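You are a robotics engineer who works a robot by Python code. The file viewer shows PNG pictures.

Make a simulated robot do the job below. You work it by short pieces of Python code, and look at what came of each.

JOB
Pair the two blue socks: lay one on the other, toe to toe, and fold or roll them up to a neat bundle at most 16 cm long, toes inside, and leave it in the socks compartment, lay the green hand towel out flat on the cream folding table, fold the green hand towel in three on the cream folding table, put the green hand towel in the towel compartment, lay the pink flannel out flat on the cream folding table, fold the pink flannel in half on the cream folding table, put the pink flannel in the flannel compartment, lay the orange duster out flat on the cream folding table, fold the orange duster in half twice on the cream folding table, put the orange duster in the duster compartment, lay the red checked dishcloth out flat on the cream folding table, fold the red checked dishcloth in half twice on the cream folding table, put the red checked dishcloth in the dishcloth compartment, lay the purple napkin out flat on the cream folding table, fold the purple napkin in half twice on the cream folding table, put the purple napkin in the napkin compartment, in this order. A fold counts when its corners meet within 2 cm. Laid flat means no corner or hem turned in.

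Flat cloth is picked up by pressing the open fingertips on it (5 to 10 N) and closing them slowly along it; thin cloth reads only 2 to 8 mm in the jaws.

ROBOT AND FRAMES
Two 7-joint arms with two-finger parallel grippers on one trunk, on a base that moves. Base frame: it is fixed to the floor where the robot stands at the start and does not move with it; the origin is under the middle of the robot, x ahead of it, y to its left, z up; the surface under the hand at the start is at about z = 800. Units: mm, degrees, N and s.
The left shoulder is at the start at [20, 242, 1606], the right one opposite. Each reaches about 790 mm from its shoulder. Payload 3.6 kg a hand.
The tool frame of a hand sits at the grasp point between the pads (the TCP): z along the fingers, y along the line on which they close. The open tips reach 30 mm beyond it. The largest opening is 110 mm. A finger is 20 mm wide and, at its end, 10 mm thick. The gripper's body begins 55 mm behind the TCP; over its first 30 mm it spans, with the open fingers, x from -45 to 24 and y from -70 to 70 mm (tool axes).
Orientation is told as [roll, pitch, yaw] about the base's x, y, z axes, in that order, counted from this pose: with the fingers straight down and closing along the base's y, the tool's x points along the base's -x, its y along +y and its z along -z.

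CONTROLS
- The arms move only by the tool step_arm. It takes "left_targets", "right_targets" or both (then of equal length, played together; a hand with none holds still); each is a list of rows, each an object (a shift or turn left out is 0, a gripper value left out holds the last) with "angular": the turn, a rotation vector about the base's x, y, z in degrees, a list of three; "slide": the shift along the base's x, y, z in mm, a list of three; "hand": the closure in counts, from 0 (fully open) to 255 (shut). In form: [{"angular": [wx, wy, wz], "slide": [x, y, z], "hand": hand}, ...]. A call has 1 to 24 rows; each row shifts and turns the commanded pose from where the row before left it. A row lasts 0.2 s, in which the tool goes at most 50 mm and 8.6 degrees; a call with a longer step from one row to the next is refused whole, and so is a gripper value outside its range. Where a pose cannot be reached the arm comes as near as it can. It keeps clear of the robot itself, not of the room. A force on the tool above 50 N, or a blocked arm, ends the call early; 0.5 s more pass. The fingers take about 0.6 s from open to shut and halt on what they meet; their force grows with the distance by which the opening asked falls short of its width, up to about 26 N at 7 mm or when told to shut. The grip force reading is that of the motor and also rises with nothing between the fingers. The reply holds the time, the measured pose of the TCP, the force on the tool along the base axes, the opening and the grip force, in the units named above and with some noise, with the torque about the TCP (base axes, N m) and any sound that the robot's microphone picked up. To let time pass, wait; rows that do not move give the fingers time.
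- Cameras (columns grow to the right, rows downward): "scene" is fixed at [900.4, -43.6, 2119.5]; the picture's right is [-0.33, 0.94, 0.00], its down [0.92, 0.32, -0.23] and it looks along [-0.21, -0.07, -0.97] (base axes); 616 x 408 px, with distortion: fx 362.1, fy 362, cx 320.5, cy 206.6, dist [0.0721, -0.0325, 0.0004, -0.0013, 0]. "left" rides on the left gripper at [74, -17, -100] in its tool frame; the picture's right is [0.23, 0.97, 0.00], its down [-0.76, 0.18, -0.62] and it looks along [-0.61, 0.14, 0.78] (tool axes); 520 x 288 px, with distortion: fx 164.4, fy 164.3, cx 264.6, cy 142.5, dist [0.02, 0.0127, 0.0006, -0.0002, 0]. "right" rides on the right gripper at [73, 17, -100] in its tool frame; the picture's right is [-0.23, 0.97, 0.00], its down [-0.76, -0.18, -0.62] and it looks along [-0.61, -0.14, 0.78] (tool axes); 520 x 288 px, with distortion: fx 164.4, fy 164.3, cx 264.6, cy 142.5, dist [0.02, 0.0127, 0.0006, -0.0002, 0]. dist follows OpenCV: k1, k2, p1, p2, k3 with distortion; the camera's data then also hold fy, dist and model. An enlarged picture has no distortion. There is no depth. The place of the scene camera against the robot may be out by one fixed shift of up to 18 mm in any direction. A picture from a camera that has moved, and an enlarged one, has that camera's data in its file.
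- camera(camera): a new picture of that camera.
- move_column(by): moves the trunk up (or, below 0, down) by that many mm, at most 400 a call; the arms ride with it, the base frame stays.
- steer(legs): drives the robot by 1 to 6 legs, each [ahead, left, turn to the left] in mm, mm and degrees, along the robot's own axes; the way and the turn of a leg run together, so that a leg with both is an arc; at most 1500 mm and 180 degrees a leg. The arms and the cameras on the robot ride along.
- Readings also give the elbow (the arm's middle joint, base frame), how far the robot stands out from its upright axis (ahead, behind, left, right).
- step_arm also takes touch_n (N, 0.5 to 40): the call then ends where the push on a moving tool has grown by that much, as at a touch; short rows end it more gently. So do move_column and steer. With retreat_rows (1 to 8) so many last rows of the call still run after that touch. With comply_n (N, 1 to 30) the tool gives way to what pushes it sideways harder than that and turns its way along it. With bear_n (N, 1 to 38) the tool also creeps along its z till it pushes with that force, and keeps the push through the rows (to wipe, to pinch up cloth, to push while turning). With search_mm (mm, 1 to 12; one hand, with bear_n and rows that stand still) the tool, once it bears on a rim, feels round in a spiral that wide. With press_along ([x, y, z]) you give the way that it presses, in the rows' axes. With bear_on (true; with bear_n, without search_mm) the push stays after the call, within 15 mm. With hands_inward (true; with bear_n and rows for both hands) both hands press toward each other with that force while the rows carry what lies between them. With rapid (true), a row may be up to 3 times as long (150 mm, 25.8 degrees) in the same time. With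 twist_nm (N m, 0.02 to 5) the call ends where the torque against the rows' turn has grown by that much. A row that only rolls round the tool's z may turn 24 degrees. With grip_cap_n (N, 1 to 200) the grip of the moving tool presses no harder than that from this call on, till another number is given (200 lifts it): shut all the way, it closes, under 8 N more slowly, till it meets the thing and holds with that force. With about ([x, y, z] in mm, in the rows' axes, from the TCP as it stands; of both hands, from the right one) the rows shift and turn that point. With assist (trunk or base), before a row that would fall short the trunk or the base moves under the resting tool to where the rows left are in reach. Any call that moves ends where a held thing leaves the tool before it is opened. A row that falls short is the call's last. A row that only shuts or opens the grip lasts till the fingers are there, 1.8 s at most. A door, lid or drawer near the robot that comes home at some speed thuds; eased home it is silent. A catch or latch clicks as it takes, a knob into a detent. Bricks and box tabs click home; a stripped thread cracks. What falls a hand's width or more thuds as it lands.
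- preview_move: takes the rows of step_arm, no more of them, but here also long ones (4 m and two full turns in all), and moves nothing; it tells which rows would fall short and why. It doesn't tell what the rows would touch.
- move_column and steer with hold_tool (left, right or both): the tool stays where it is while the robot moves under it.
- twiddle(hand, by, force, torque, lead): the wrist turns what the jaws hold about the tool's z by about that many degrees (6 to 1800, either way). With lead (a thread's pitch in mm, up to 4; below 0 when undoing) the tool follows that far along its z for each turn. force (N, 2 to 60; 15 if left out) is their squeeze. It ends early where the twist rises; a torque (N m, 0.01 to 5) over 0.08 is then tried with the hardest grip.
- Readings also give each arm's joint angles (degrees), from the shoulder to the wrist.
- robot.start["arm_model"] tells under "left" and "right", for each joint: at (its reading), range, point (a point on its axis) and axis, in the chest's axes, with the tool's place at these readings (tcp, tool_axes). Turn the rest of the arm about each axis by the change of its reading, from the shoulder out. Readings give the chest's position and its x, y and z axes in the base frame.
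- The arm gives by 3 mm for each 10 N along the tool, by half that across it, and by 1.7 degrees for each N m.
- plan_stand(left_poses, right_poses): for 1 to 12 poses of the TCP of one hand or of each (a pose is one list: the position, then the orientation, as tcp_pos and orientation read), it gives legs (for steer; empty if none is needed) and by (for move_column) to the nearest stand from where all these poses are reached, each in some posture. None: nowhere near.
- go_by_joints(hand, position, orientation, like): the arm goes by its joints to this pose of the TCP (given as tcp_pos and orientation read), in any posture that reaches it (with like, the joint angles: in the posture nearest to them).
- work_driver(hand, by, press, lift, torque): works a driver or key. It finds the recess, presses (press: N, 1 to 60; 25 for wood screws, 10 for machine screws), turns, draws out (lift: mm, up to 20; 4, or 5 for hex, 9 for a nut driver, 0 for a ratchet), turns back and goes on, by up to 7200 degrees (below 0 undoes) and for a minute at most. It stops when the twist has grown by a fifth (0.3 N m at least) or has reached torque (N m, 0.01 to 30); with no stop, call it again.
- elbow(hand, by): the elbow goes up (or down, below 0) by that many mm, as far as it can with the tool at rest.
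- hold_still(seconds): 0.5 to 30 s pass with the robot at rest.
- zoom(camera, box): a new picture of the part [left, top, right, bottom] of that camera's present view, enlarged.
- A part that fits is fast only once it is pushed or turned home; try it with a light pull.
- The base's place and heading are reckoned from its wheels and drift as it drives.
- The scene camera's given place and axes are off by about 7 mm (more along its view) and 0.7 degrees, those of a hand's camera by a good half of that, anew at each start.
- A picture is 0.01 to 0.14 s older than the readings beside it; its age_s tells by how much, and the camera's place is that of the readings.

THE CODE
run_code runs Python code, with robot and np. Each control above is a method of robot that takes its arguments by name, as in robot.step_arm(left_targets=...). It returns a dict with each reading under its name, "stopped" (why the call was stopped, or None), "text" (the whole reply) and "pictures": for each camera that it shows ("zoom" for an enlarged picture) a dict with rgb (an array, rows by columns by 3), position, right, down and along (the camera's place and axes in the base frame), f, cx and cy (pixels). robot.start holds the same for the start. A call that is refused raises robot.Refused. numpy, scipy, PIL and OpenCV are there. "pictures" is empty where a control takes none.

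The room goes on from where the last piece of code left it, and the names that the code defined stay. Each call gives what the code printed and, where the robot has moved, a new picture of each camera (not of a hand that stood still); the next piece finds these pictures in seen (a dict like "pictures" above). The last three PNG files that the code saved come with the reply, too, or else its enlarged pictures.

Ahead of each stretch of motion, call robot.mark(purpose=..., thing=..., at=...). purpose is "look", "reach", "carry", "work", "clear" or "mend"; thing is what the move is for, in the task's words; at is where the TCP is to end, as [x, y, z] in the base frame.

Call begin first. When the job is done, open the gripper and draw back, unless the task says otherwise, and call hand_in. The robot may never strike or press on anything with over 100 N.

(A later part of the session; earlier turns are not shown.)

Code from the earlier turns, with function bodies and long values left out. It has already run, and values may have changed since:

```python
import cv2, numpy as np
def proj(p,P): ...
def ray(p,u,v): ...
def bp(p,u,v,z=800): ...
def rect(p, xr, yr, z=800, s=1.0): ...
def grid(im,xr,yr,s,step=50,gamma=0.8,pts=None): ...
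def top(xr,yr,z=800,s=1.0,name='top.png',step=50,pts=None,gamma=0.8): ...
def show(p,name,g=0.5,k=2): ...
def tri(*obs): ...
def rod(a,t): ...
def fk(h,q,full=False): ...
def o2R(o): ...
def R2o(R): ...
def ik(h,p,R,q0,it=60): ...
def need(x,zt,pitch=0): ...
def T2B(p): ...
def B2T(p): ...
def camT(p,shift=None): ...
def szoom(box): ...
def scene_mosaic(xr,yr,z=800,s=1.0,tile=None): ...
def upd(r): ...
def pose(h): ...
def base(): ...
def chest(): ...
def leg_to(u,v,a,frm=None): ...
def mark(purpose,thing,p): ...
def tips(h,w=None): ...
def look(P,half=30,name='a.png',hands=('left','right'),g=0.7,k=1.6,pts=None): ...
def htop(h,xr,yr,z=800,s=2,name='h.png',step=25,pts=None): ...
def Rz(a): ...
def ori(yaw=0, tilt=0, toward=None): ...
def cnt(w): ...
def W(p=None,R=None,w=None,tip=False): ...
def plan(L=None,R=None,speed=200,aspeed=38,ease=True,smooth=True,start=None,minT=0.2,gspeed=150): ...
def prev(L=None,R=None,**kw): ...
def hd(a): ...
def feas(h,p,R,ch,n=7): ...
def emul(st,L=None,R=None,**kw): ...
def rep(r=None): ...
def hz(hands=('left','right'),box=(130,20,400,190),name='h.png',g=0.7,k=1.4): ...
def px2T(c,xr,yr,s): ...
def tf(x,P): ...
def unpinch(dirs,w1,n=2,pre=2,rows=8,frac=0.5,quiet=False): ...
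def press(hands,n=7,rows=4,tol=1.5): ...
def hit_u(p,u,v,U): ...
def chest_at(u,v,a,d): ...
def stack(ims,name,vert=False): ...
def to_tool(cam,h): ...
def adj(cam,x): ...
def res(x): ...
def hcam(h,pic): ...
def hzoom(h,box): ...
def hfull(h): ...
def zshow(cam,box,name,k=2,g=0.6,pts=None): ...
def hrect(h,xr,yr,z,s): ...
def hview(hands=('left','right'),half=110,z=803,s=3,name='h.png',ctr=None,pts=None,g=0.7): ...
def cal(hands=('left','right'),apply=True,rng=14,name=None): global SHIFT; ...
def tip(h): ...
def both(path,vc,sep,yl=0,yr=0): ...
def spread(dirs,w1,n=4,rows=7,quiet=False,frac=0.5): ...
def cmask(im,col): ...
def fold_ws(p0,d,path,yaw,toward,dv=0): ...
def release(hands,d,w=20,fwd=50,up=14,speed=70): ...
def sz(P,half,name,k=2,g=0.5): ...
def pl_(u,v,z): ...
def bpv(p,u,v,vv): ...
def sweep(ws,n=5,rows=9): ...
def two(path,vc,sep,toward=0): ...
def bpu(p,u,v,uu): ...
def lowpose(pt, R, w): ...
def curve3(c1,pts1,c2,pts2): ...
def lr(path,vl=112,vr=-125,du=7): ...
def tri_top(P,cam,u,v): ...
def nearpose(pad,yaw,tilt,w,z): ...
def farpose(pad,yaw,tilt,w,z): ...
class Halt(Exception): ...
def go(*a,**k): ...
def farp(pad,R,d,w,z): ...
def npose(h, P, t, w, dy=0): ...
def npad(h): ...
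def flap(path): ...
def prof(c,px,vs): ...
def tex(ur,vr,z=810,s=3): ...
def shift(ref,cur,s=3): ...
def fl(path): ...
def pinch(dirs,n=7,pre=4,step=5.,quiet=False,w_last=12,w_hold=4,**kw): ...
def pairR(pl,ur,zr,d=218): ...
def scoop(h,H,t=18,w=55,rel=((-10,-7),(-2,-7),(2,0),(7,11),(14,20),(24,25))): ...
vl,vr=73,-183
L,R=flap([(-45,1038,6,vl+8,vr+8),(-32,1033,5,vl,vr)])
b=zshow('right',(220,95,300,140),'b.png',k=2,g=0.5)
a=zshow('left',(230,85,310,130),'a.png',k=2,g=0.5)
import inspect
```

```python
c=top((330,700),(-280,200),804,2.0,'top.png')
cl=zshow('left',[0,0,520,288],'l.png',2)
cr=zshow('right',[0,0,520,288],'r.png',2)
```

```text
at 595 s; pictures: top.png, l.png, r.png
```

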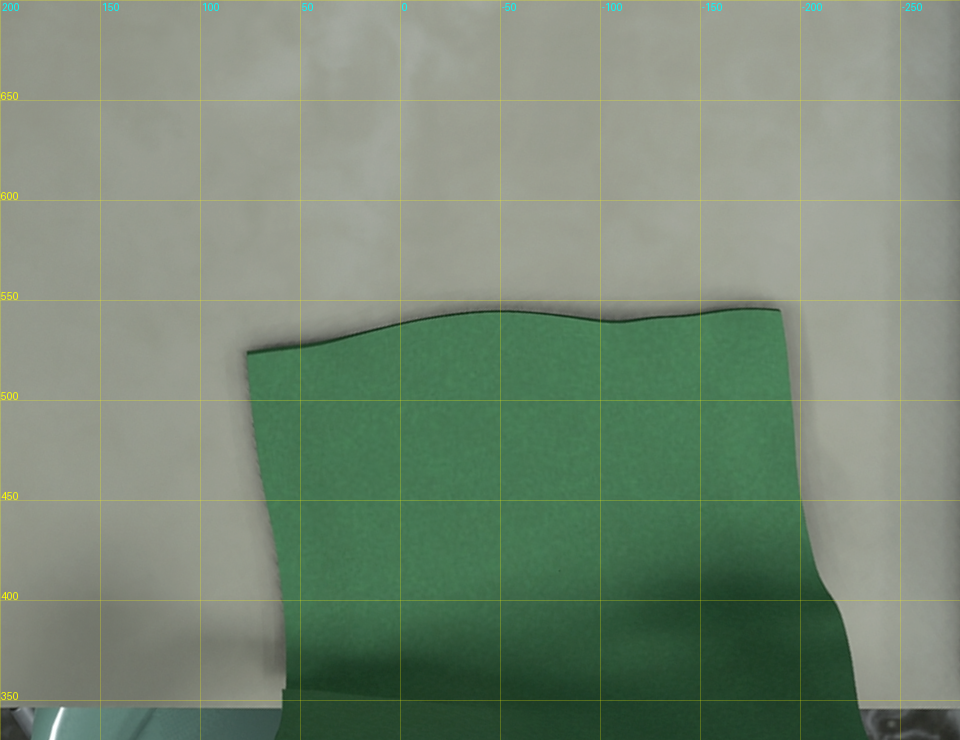

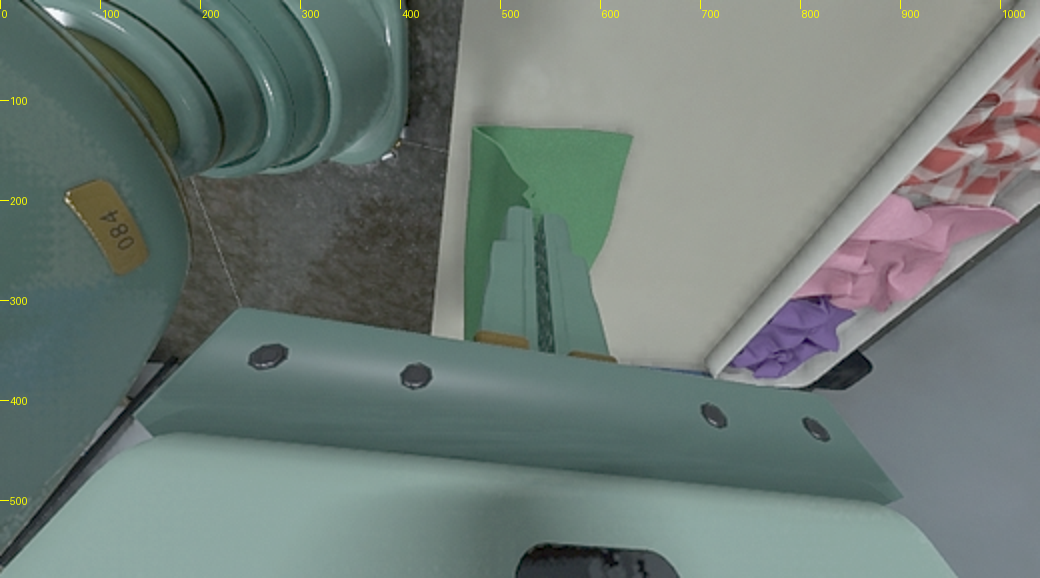

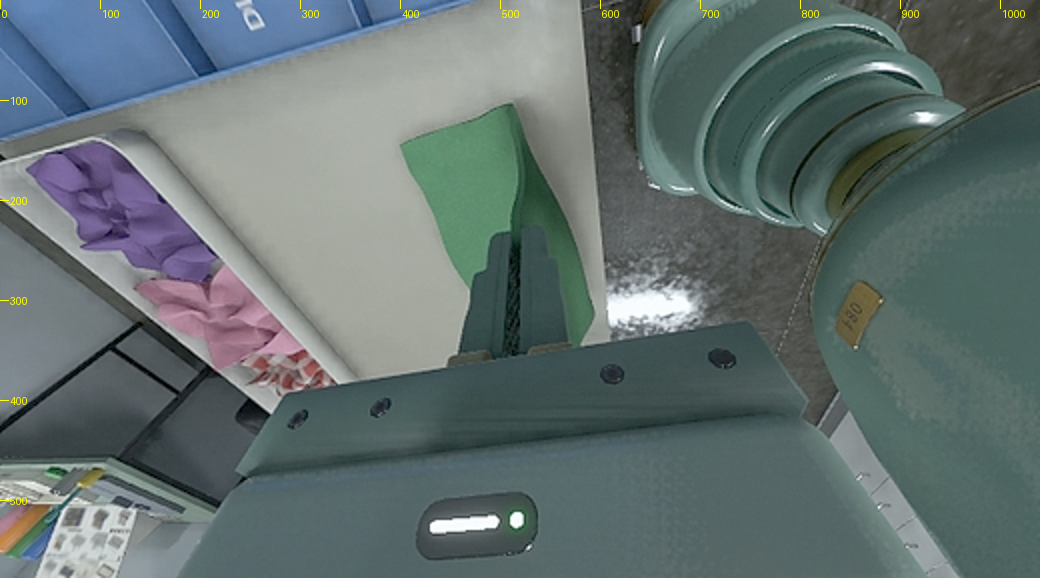

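```python
def fr(path,O,th,sep=256):
    # path rows: (d along axis from O, z, tilt[, dl, dr]); O = point on the axis
    e=np.array([np.cos(np.radians(th)),np.sin(np.radians(th))]);n=np.array([-e[1],e[0]])
    L=[];R=[]
    for row in path:
        d,z,t=row[:3];dl,dr=(row[3],row[4]) if len(row)>3 else (0,0)
        pl=np.array(O)+e*(d+dl)+n*sep/2;pr=np.array(O)+e*(d+dr)-n*sep/2
        L.append(W([pl[0],pl[1],z],ori(-90+th,t,th),tip=True));R.append(W([pr[0],pr[1],z],ori(90+th,t,th),tip=True))
    return L,R
O=(534.5,-57);th=6
L,R=fr([(-122,1050,5)],O,th,257)
print(prev(L,R))
mark('work','green hand towel',[413,-70,1050])
go(L,R,speed=60)
c=top((330,700),(-280,200),804,2.0,'top.png')
cl=zshow('left',[130,0,390,200],'l.png',2)
cr=zshow('right',[130,0,390,200],'r.png',2)
```

```text
(2, 'every row is in reach')
L [ 398.1   58.4 1079.9] [  5.1  -0.1 -84.2] w 2.1 gf 20.5 F [ 0.8 -0.9 -0.2] elb [ 330.  336. 1346.] q [ 121   25 -109  117  127  -87   28]
R [ 424.4 -197.9 1079.2] [-4.8  0.  95.9] w 3.3 gf 20.3 F [-0.4  0.2 -1.3] elb [ 291. -468. 1277.] q [ 109   46  -97  119  127 -103    9]
t 596.8 base [ -0.1 -15.5   0.2] chest [  42.2  -18.3 1230.7] bow 6.4 [-343.0, 420.0]
at 598 s; pictures: scene, right, left, top.png, l.png, r.png
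```

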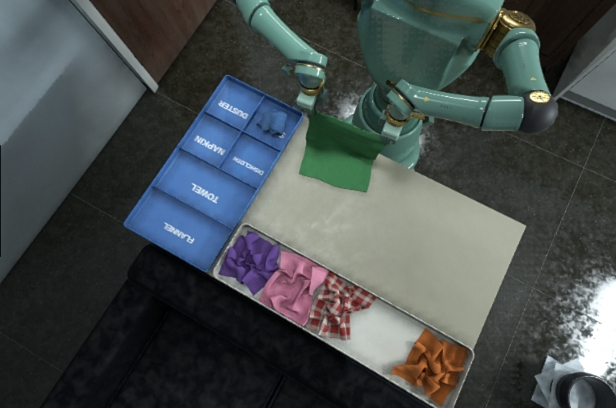

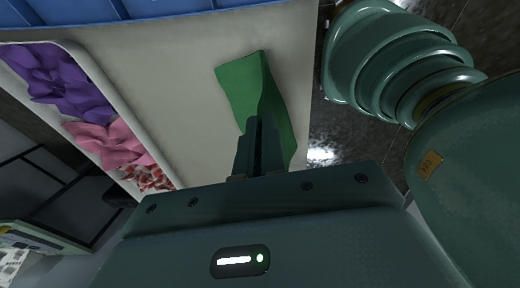

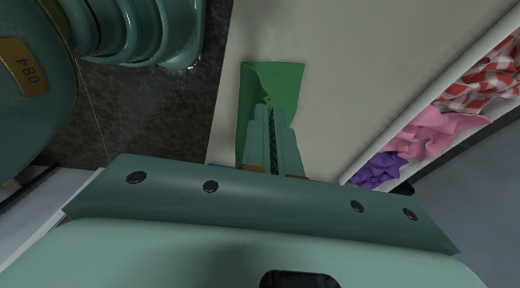

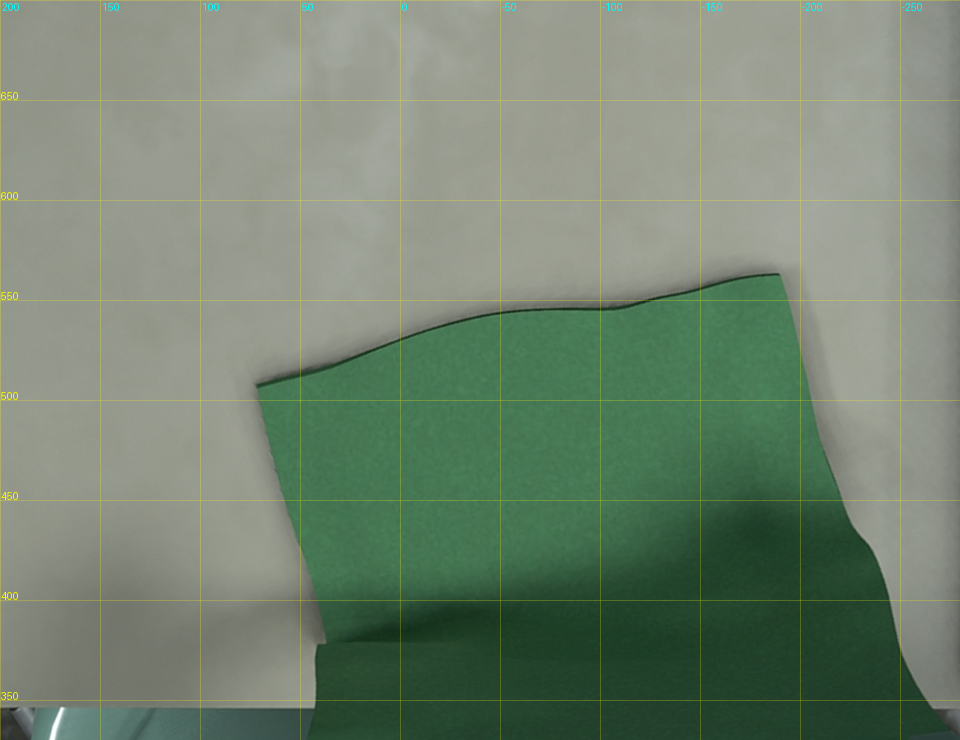

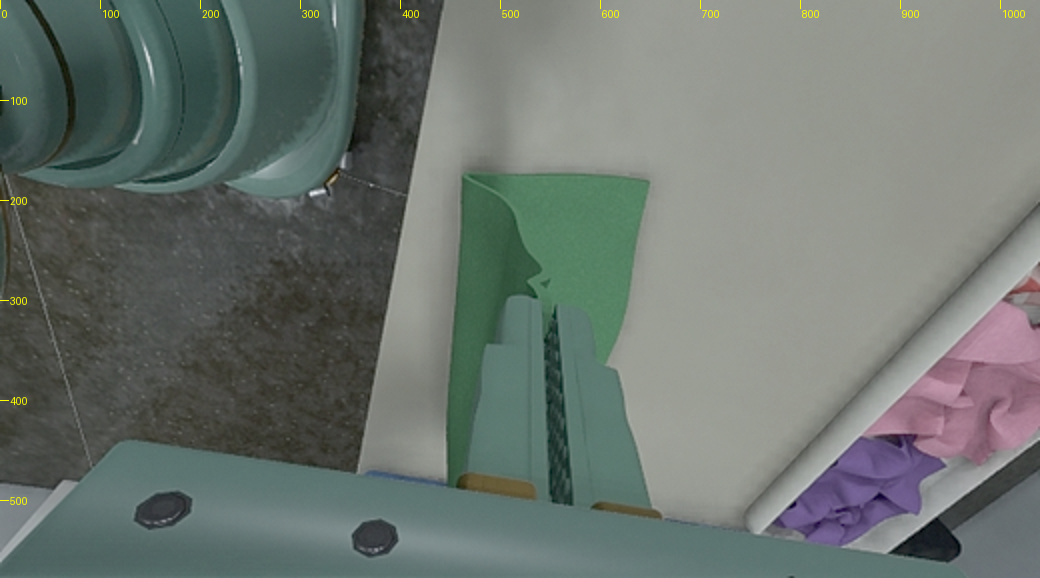

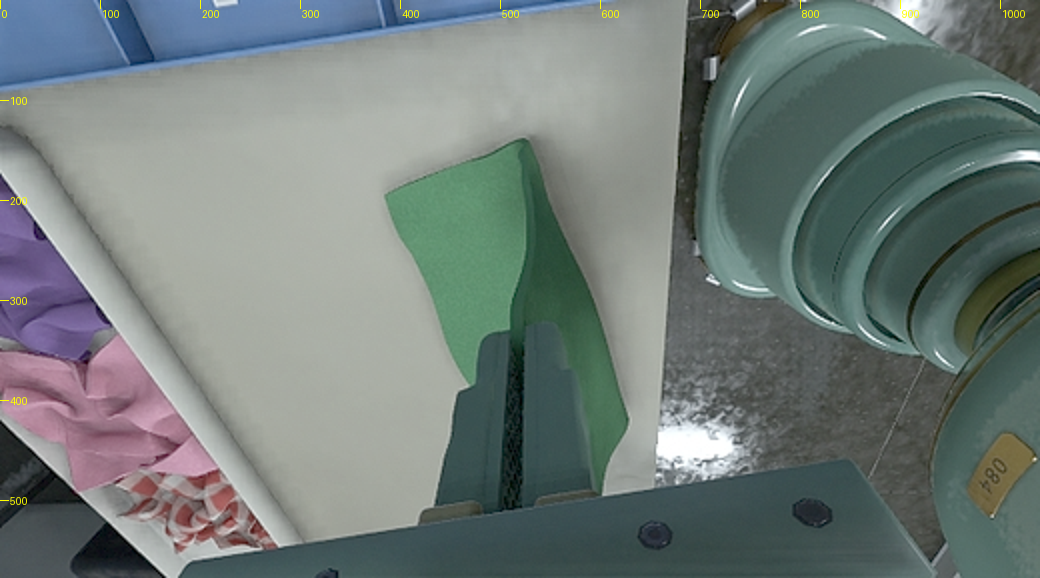

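```python
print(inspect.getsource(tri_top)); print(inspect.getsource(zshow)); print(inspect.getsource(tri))
print('Lfoot',tri_top((379,41),cl,466/2,176/2))
print('LB',tri_top((507,72),cl,649/2,181/2))
print('Rfoot',tri_top((428,-233),cr,524/2,139/2))
print('RB',tri_top((563,-189),cr,385/2,196/2))
for n,c_,uv in [('Lfoot',cl,(466,176)),('LB',cl,(649,181)),('Rfoot',cr,(524,139)),('RB',cr,(385,196)),('Lfoot from R',cr,(628,420))]:
    print(n,bp(c_,uv[0]/2,uv[1]/2,804))
c=sz([420,-70,920],260,'a.png',1.5)
```

```text
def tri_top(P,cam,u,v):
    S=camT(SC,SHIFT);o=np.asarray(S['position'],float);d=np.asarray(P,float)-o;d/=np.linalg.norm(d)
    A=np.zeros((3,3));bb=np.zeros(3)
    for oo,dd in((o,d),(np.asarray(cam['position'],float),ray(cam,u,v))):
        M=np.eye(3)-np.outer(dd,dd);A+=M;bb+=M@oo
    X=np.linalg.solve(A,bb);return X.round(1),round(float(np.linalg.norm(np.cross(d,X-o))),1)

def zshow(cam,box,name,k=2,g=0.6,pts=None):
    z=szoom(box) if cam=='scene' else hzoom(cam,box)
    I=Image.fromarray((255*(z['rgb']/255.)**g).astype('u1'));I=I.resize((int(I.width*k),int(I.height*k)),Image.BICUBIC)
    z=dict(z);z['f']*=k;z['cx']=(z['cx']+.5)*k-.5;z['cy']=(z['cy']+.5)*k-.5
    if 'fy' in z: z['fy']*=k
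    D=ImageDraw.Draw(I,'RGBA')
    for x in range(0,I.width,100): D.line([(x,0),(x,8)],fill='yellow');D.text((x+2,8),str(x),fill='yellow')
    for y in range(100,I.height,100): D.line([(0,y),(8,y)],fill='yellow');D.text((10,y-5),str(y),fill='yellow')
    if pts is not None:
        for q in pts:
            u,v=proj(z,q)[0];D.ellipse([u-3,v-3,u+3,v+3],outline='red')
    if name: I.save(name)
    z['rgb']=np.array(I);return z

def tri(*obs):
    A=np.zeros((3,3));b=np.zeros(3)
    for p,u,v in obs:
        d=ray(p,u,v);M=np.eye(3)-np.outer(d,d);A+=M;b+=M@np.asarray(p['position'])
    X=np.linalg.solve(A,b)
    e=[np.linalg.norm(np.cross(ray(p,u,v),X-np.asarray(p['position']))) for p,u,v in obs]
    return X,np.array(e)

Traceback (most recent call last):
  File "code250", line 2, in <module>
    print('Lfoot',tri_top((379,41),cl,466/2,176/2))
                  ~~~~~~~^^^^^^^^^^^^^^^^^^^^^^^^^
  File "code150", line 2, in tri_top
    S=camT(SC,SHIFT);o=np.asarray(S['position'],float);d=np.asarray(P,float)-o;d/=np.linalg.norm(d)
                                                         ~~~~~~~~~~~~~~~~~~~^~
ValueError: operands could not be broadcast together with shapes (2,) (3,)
at 598 s; pictures: none, as the robot has not moved
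```

```python
print('Lfoot',tri_top((379,41,804),cl,466,176))
print('LB',tri_top((507,72,804),cl,649,181))
print('Rfoot',tri_top((428,-233,804),cr,524,139))
print('RB',tri_top((563,-189,804),cr,385,196))
for n,c_,uv in [('Lfoot',cl,(466,176)),('LB',cl,(649,181)),('Rfoot',cr,(524,139)),('RB',cr,(385,196)),('Lfoot from R',cr,(628,420))]:
    print(n,bp(c_,uv[0],uv[1],804))
c=sz([420,-70,920],260,'a.png',1.5)
cl2=zshow('left',[235,50,305,120],'l.png',2)
cr2=zshow('right',[225,40,295,130],'r.png',2)
```

```text
Lfoot (array([379.3,  38.3, 808.9]), 3.2)
LB (array([506.3,  71.3, 802.2]), 0.7)
Rfoot (array([ 443.4, -223.7,  844.6]), 0.9)
RB (array([ 561.7, -190.3,  798.8]), 0.2)
Lfoot [378.2  34.1 804. ]
LB [505.5  70.9 804. ]
Rfoot [ 448.9 -217.6  804. ]
RB [ 559.7 -191.7  804. ]
Lfoot from R [379.1  43.8 804. ]
Traceback (most recent call last):
  File "code251", line 7, in <module>
    c=sz([420,-70,920],260,'a.png',1.5)
  File "code88", line 6, in sz
    c=proj(camT(SC,SHIFT),P)[0];return zshow('scene',np.r_[c-[half*1.5,half],c+[half*1.5,half]],name,k,g)
                                       ~~~~~^^^^^^^^^^^^^^^^^^^^^^^^^^^^^^^^^^^^^^^^^^^^^^^^^^^^^^^^^^^^^
  File "code53", line 10, in zshow
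    z=szoom(box) if cam=='scene' else hzoom(cam,box)
      ~~~~~^^^^^
  File "code8", line 12, in szoom
    def szoom(box): return camT(robot.zoom(camera='scene',box=[int(round(b)) for b in box])['pictures']['zoom'],SHIFT)
                                ~~~~~~~~~~^^^^^^^^^^^^^^^^^^^^^^^^^^^^^^^^^^^^^^^^^^^^^^^^^
Refused: -44 is not a number from 0 to 616
at 598 s; pictures: none, as the robot has not moved
```

```python
c=sz([420,-70,920],45,'a.png',1.8)
cl2=zshow('left',[225,55,315,125],'l.png',1.8)
cr2=zshow('right',[210,40,310,130],'r.png',1.8)
```

```text
at 598 s; pictures: a.png, l.png, r.png
```

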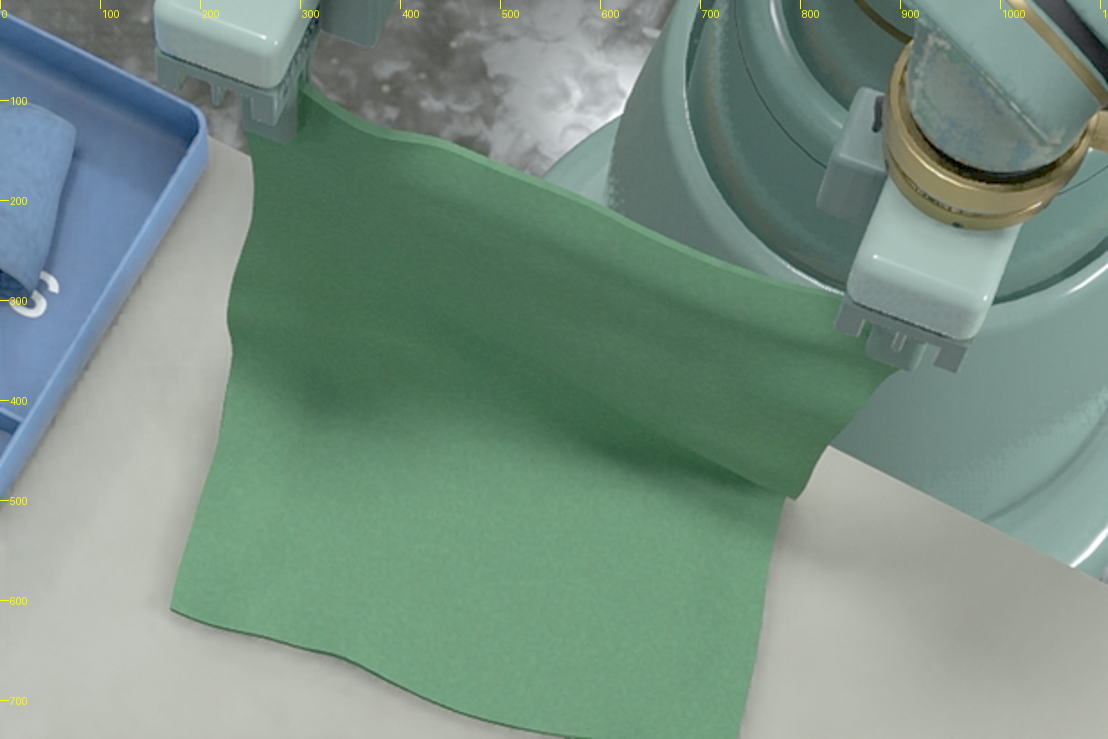

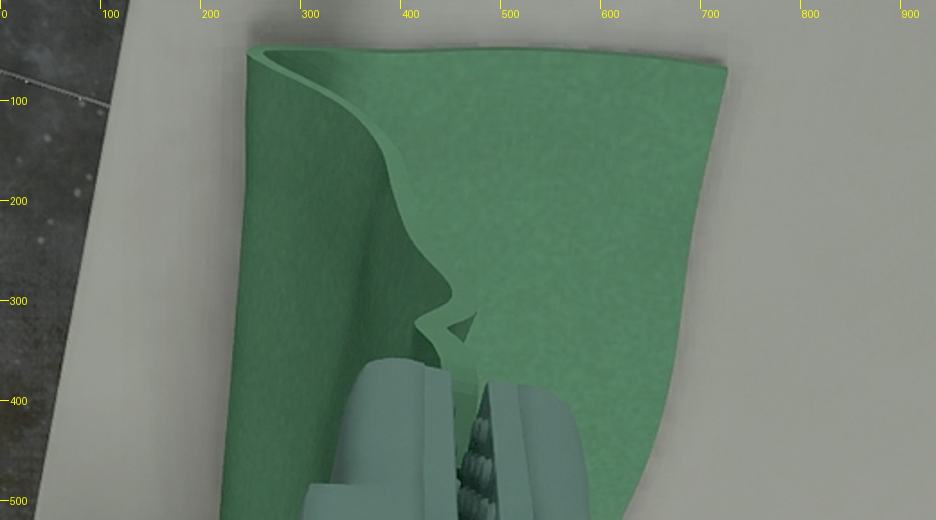

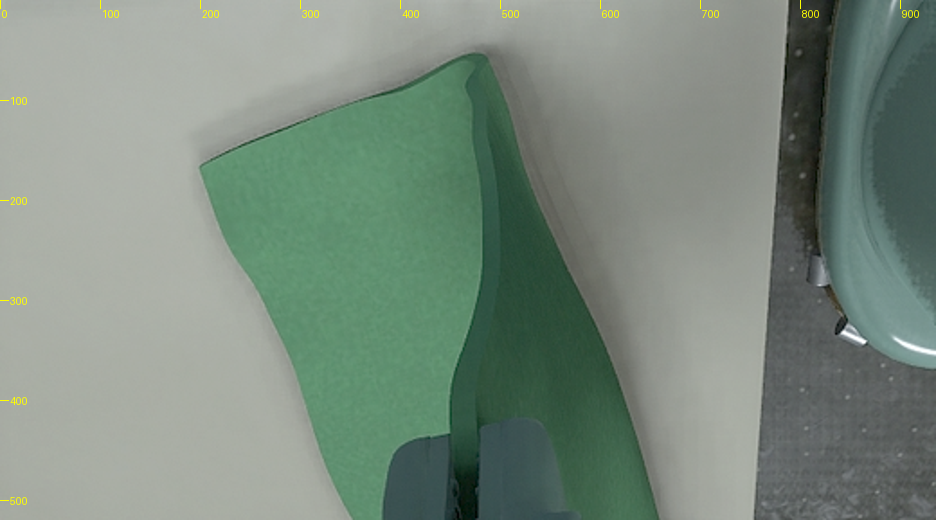

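```python
cl3=zshow('left',[245,85,300,155],'l.png',2,0.5)
cr3=zshow('right',[230,100,285,170],'r.png',2,0.5)
# trace edges: for scene pixels along the edge, find the intersection with the hand-cam edge polyline
def trace(camA,ptsA,camB,polyB):
    out=[];polyB=np.array(polyB,float)
    dense=np.vstack([np.linspace(polyB[i],polyB[i+1],30) for i in range(len(polyB)-1)])
    for q in ptsA:
        best=None;cands=[]
        es=[]
        for w in dense:
            X,e=tri((camA,q[0],q[1]),(camB,w[0],w[1]));es.append((e.sum(),X))
        k=int(np.argmin([e[0] for e in es]));out.append(np.r_[es[k][1],es[k][0]])
    return np.array(out)
RE=trace(c,[(171,609),(190,540),(215,450),(231,350),(228,315),(238,260),(252,205),(250,150)],cr2,[(200,166),(300,123),(400,88),(440,68),(470,56),(482,70),(490,150),(493,230),(485,300),(463,370),(462,430)])
print(RE.round(1)); print(np.linalg.norm(np.diff(RE[:,:3],axis=0),axis=1).sum())
LE=trace(c,[(738,738),(760,630),(783,500),(797,497),(815,465),(830,445),(860,410),(893,376)],cl2,[(727,68),(600,52),(400,48),(255,48),(300,78),(360,115),(392,160),(410,230),(448,290),(430,320),(460,370)])
print(LE.round(1))
```

```text
[[ 561.  -190.7  797.     0.1]
 [ 527.6 -199.2  798.1    0.1]
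 [ 485.4 -208.7  805.8    0.1]
 [ 446.9 -220.2  831.     0.1]
 [ 442.3 -223.1  857.9    0. ]
 [ 436.  -219.5  907.7    0.2]
 [ 431.2 -213.   959.4    0.1]
 [ 428.2 -214.1 1002.9    0.1]]
299.621342617854
[[ 494.8   69.3  807.6    0.2]
 [ 441.8   54.8  801.8    0.4]
 [ 389.4   37.   825.7    0. ]
 [ 401.    43.5  865.2    0. ]
 [ 407.4   45.9  922.3    0.1]
 [ 406.2   48.5  945.5    0.1]
 [ 406.3   54.   990.8    0.1]
 [ 401.8   60.2 1023.2    0. ]]
at 598 s; pictures: l.png, r.png
```

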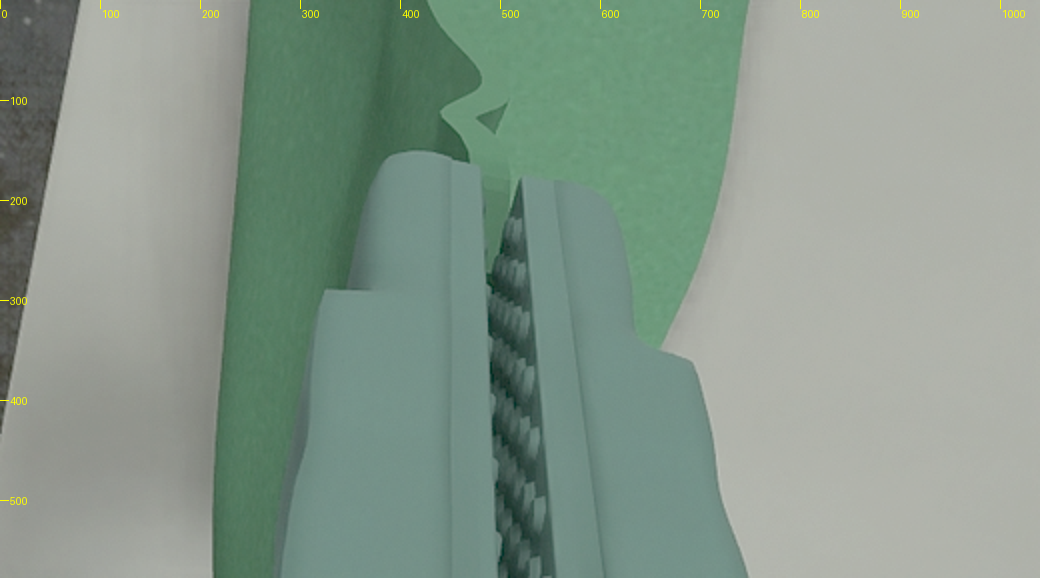

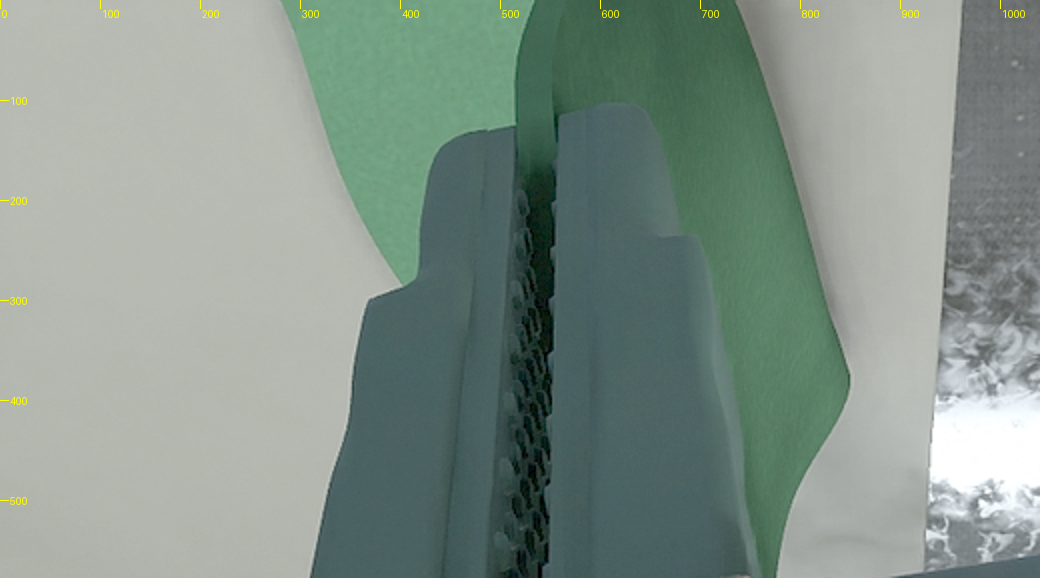

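```python
def bplane(cam,u,v,P0,n):
    o=np.asarray(cam['position'],float);d=ray(cam,u,v);t=(np.asarray(P0)-o)@n/(d@n);return o+t*d
n=np.array([np.cos(np.radians(6)),np.sin(np.radians(6)),0]);P0=(tip('left')+tip('right'))/2
print(tip('left'),tip('right'))
for q in [(303,85),(340,112),(380,128),(440,142),(600,205),(760,275),(838,295),(893,376),(250,140),(272,138),(900,369)]:
    print(q,bplane(c,q[0],q[1],P0,n).round(1))
c1=sz(tip('right'),17,'a.png',1.6);c2=sz(tip('left'),17,'b.png',1.6)
```

```text
[ 400.7   58.6 1050. ] [ 426.9 -197.6 1049.3]
(303, 85) [ 426.4 -189.2 1076.5]
(340, 112) [ 424.8 -174.  1066. ]
(380, 128) [ 423.1 -157.4 1065.2]
(440, 142) [ 420.5 -132.9 1072.1]
(600, 205) [ 413.6  -67.4 1069.9]
(760, 275) [ 406.7   -1.5 1062. ]
(838, 295) [ 403.5   28.8 1069.5]
(893, 376) [ 400.2   60.1 1019.8]
(250, 140) [ 428.9 -213.3 1013.6]
(272, 138) [ 427.9 -203.5 1022.7]
(900, 369) [ 400.1   61.5 1028.1]
at 598 s; pictures: a.png, b.png
```

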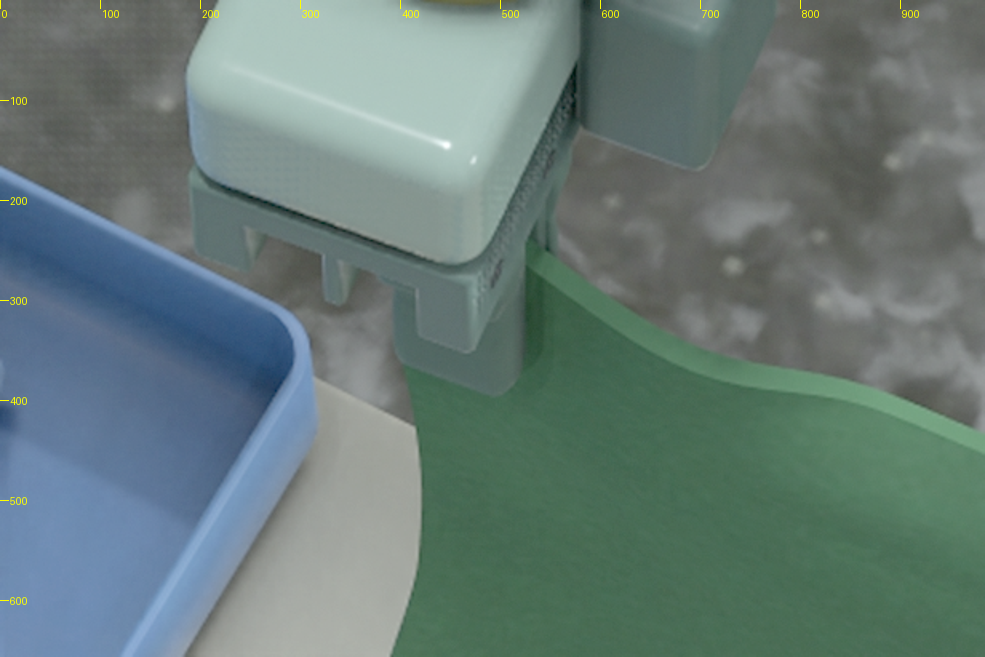

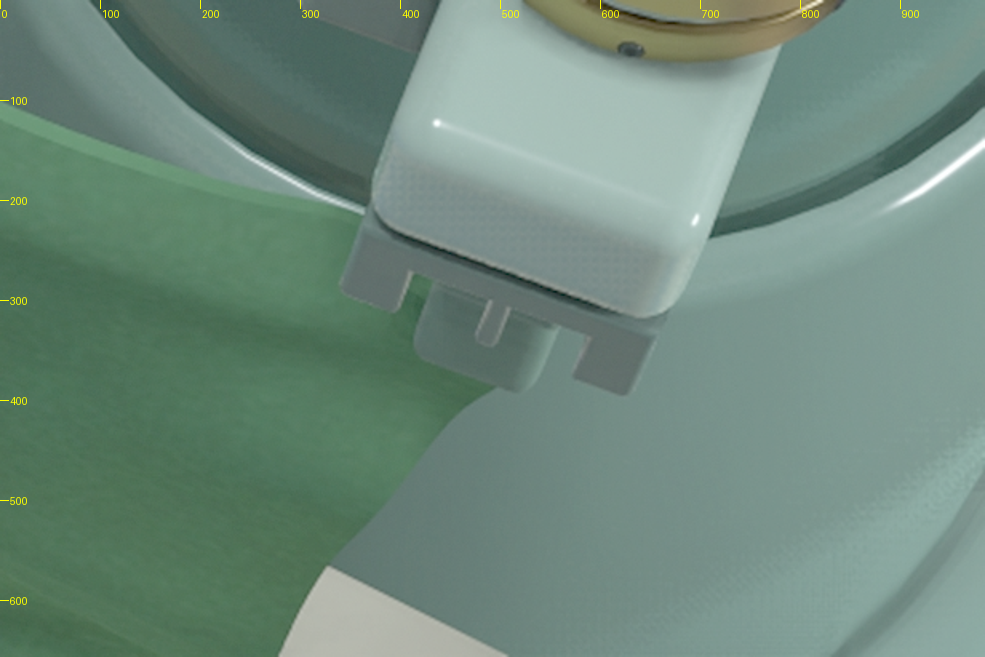

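```python
def fr2(path,O,th,sep=254):
    # rows: (dl, zl, dr, zr, tilt)
    e=np.array([np.cos(np.radians(th)),np.sin(np.radians(th))]);n=np.array([-e[1],e[0]])
    L=[];R=[]
    for dl,zl,dr,zr,t in path:
        pl=np.array(O)+e*dl+n*sep/2;pr=np.array(O)+e*dr-n*sep/2
        L.append(W([pl[0],pl[1],zl],ori(-90+th,t,th),tip=True));R.append(W([pr[0],pr[1],zr],ori(90+th,t,th),tip=True))
    return L,R
L,R=fr2([(-124,1054,-124,1029,5)],(535,-62),2,254)
mark('work','green hand towel',[411,-66,1042])
go(L,R,speed=50)
c=top((330,700),(-280,200),804,2.0,'top.png')
cl=zshow('left',[130,0,390,200],'l.png',2)
cr=zshow('right',[130,0,390,200],'r.png',2)
```

```text
L [ 402.3   59.1 1083.3] [  4.7  -0.1 -87.8] w 2.1 gf 20.8 F [ 0.6 -0.7 -0.7] elb [ 331.  336. 1339.] q [ 121   26 -108  116  128  -89   24]
R [ 412.1 -193.5 1058.1] [-5.1 -0.1 92.1] w 3.3 gf 20.5 F [-0.1  0.5  0.4] elb [ 294. -462. 1270.] q [ 108   46  -99  122  122 -101   15]
t 599.0 base [ -0.1 -15.5   0.2] chest [  42.2  -18.4 1230.7] bow 6.4 [-343.0, 420.0]
at 600 s; pictures: scene, right, left, top.png, l.png, r.png
```

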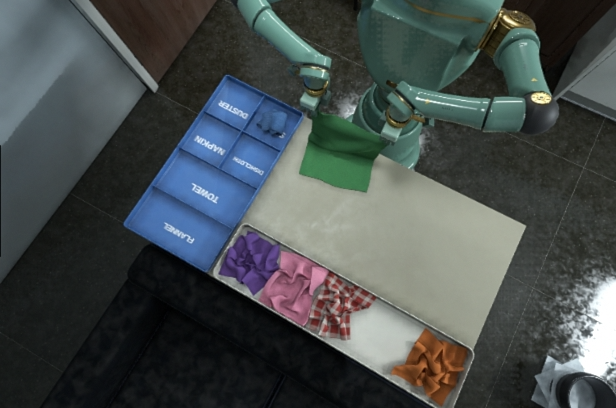

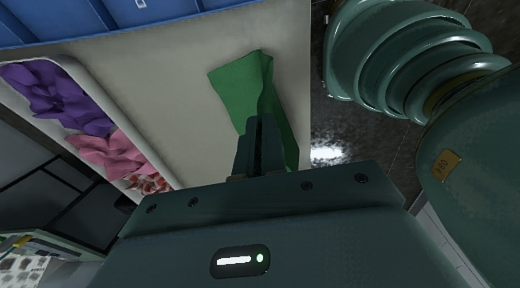

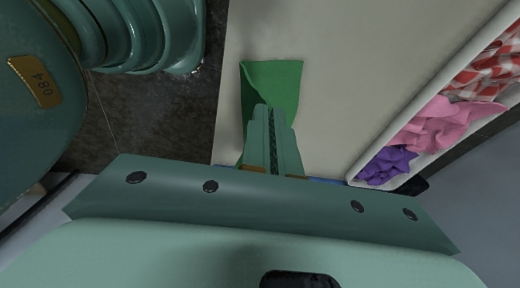

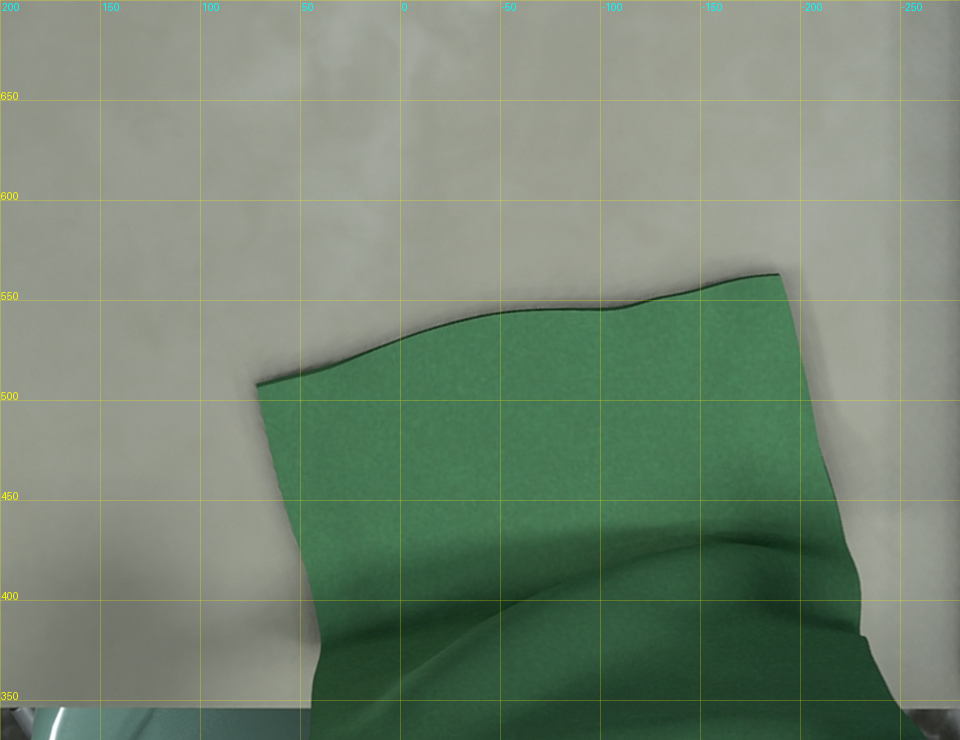

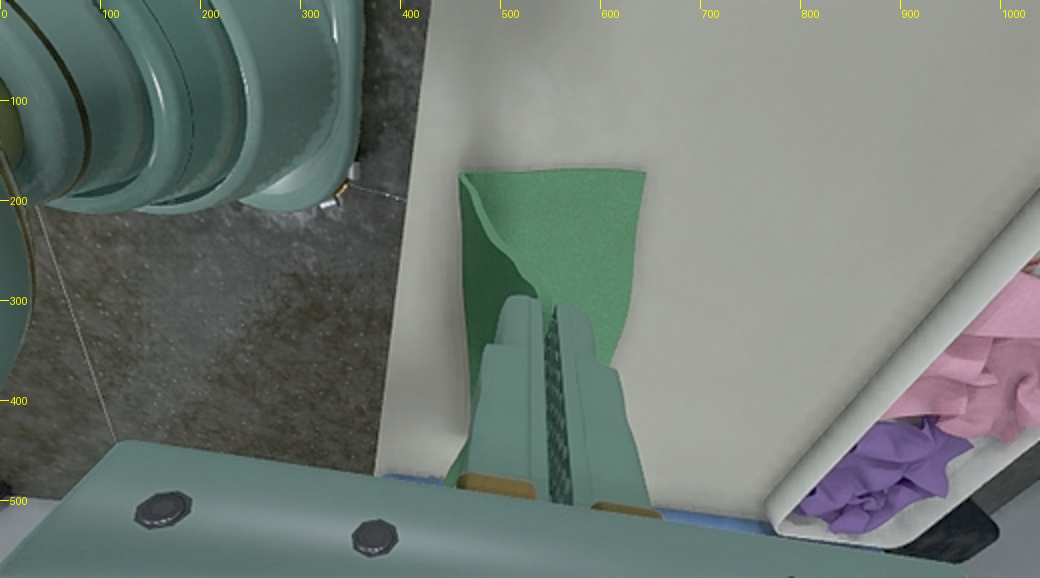

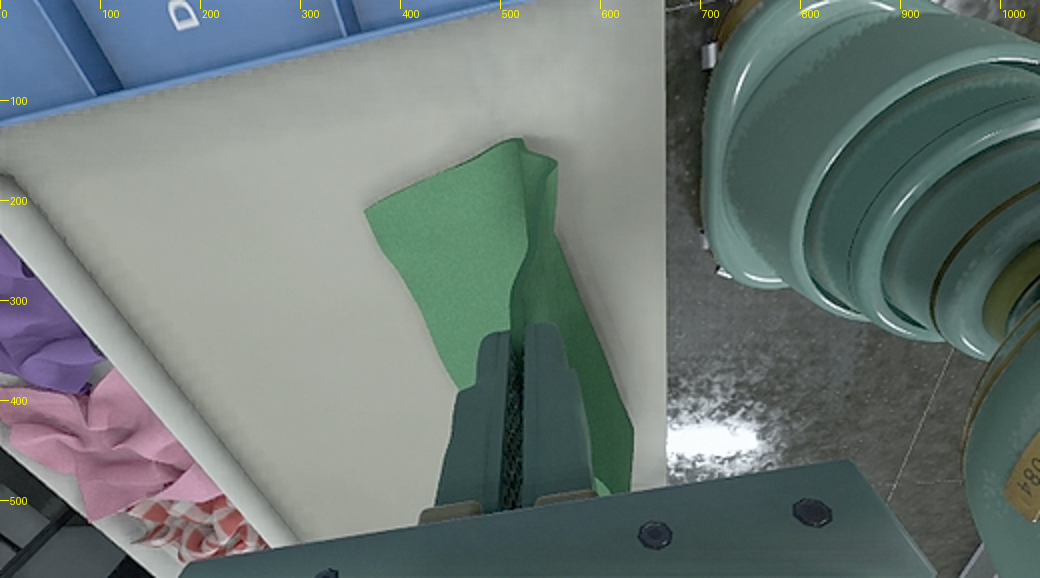

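```python
O=(534,-54.5);th=13.5
L,R=fr2([(-124,1055,-124,1031,5),(-104,1043,-104,1018,5)],O,th,254)
print(prev(L,R))
mark('work','green hand towel',[433,-79,1030])
go(L,R,speed=55)
c=top((330,700),(-280,200),804,2.0,'top.png')
cl=zshow('left',[130,0,390,200],'l.png',2)
cr=zshow('right',[130,0,390,200],'r.png',2)
```

```text
(4, 'every row is in reach')
L [ 400.8   44.5 1073.5] [  5.    0.  -76.6] w 2.1 gf 21.0 F [-1.1 -0.6  0.1] elb [ 338.  314. 1348.] q [ 122   22 -111  114  128  -86   35]
R [ 460.5 -204.  1047.8] [ -5.1  -0.1 103.4] w 3.3 gf 19.8 F [-0.6  0.2 -0.6] elb [ 299. -461. 1254.] q [ 102   45  -96  112  121 -101   -5]
t 601.7 base [ -0.1 -15.5   0.2] chest [  42.1  -18.3 1230.7] bow 6.4 [-343.0, 420.0]
at 603 s; pictures: scene, right, left, top.png, l.png, r.png
```

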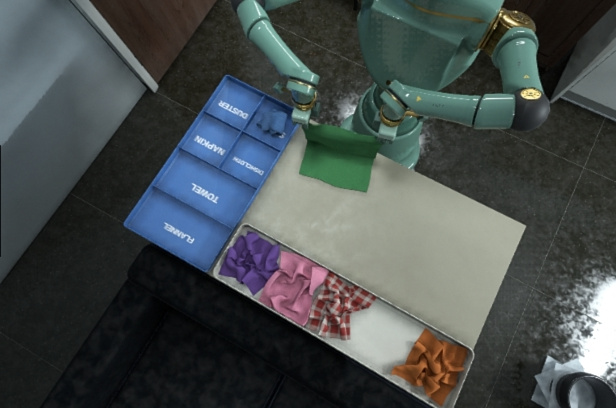

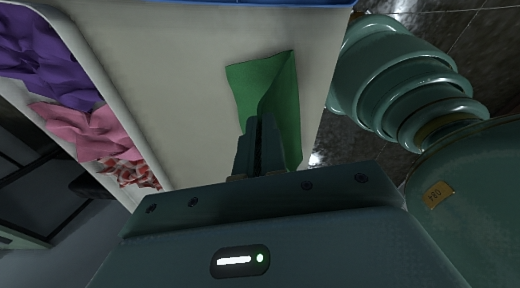

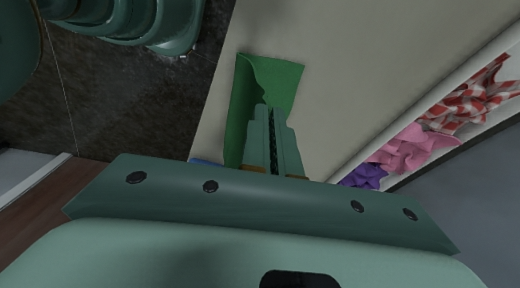

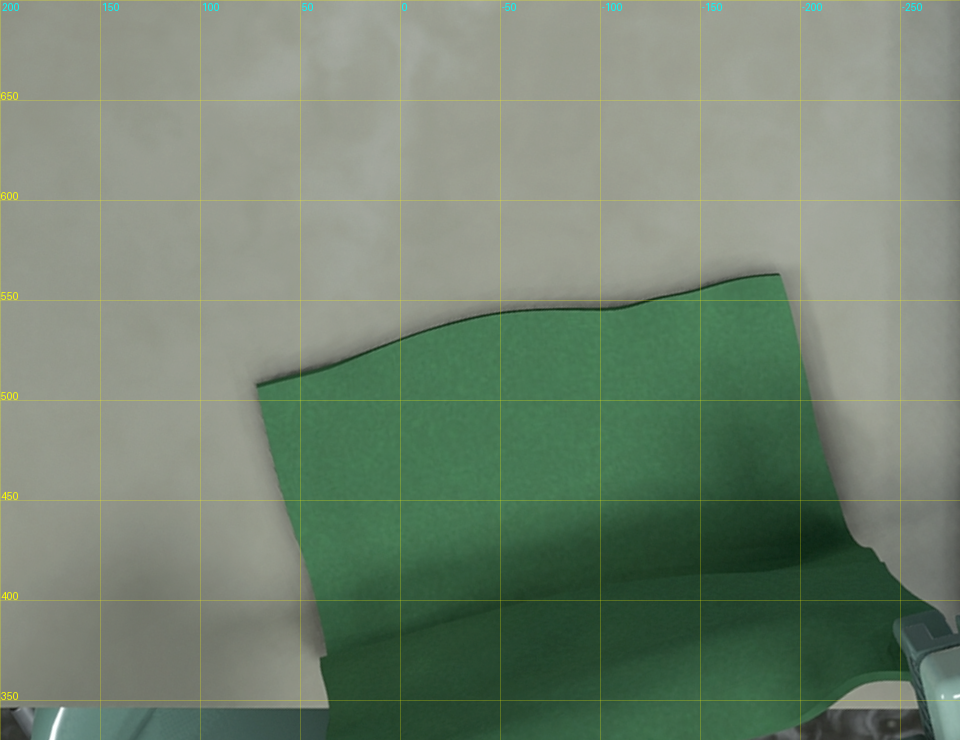

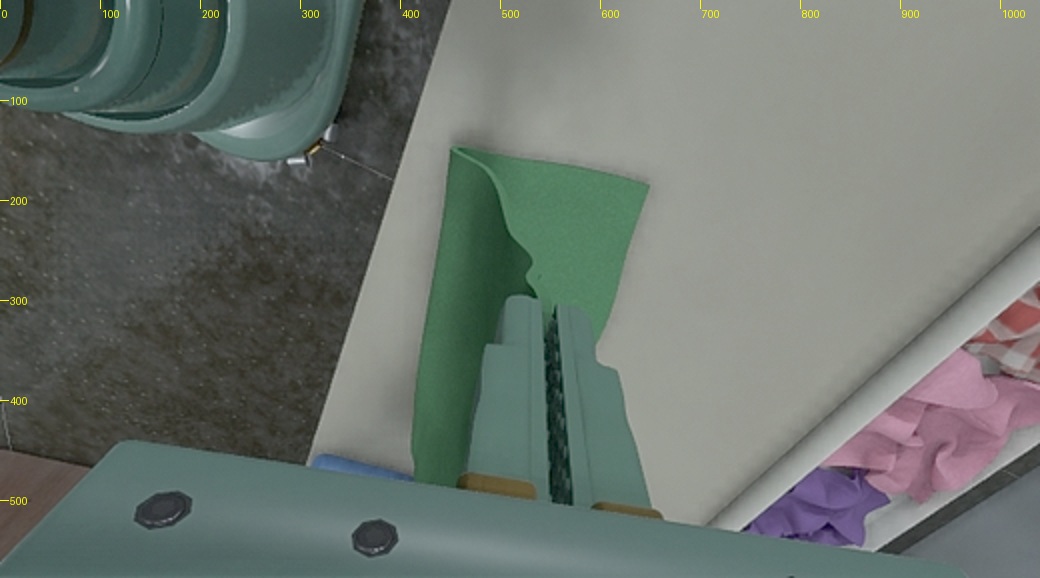

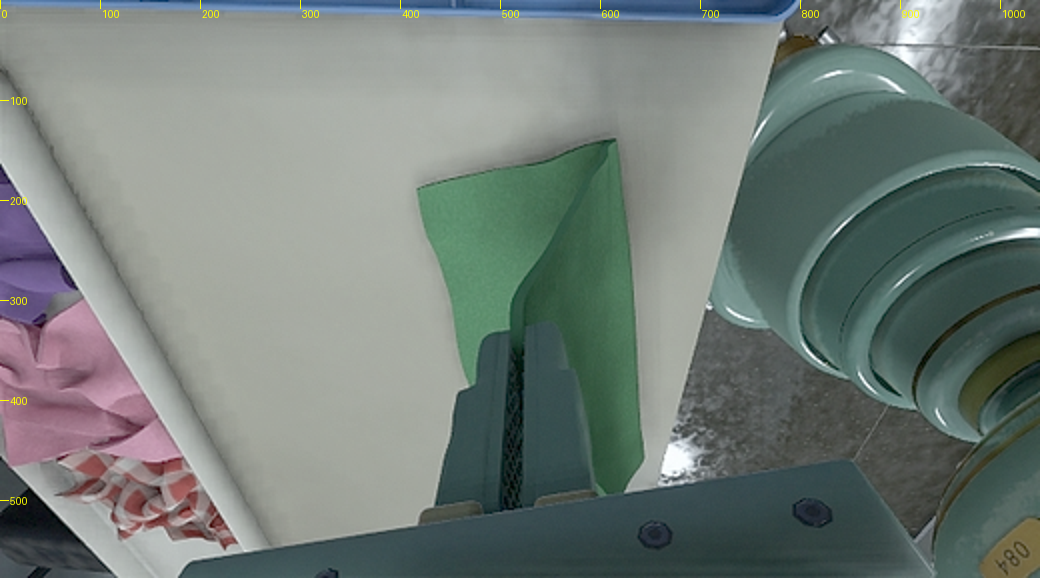

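```python
def loc(P,O=None,th_=None):
    O_=np.array(O if O is not None else globals()['O']);t=np.radians(th if th_ is None else th_)
    d=np.asarray(P)[:2]-O_;return np.r_[d@[np.cos(t),np.sin(t)],d@[-np.sin(t),np.cos(t)],np.asarray(P)[2:]].round(1)
for n_,c_,uv,z_ in [('Lfoot',cl,(453,148),808),('LB',cl,(649,185),804),('Rfoot',cr,(615,140),808),('Rfoot',cr,(615,140),825),('RB',cr,(418,188),804),('Lfoot from R',cr,(643,458),808),('Rfoot from L',cl,(412,445),808)]:
    print(n_,loc(bp(c_,uv[0],uv[1],z_)))
print(tri((cr,615,140),(cl,412,445)))
print(loc(tip('left')),loc(tip('right')))
c=sz([420,-70,920],45,'a.png',1.8)
cr2=zshow('right',[220,30,330,110],'r.png',1.8)
```

```text
Lfoot [-136.6  122.4  808. ]
LB [  4.1 126.9 804. ]
Rfoot [-142.7 -141.7  808. ]
Rfoot [-142.4 -145.   825. ]
RB [  -8.6 -140.8  804. ]
Lfoot from R [-134.4  137.6  808. ]
Rfoot from L [-144.2 -153.4  808. ]
(array([ 428.3, -227.6,  818. ]), array([0.6, 0.6]))
[-103.8  127.3 1043.6] [-103.7 -128.2 1017.9]
at 603 s; pictures: a.png, r.png
```

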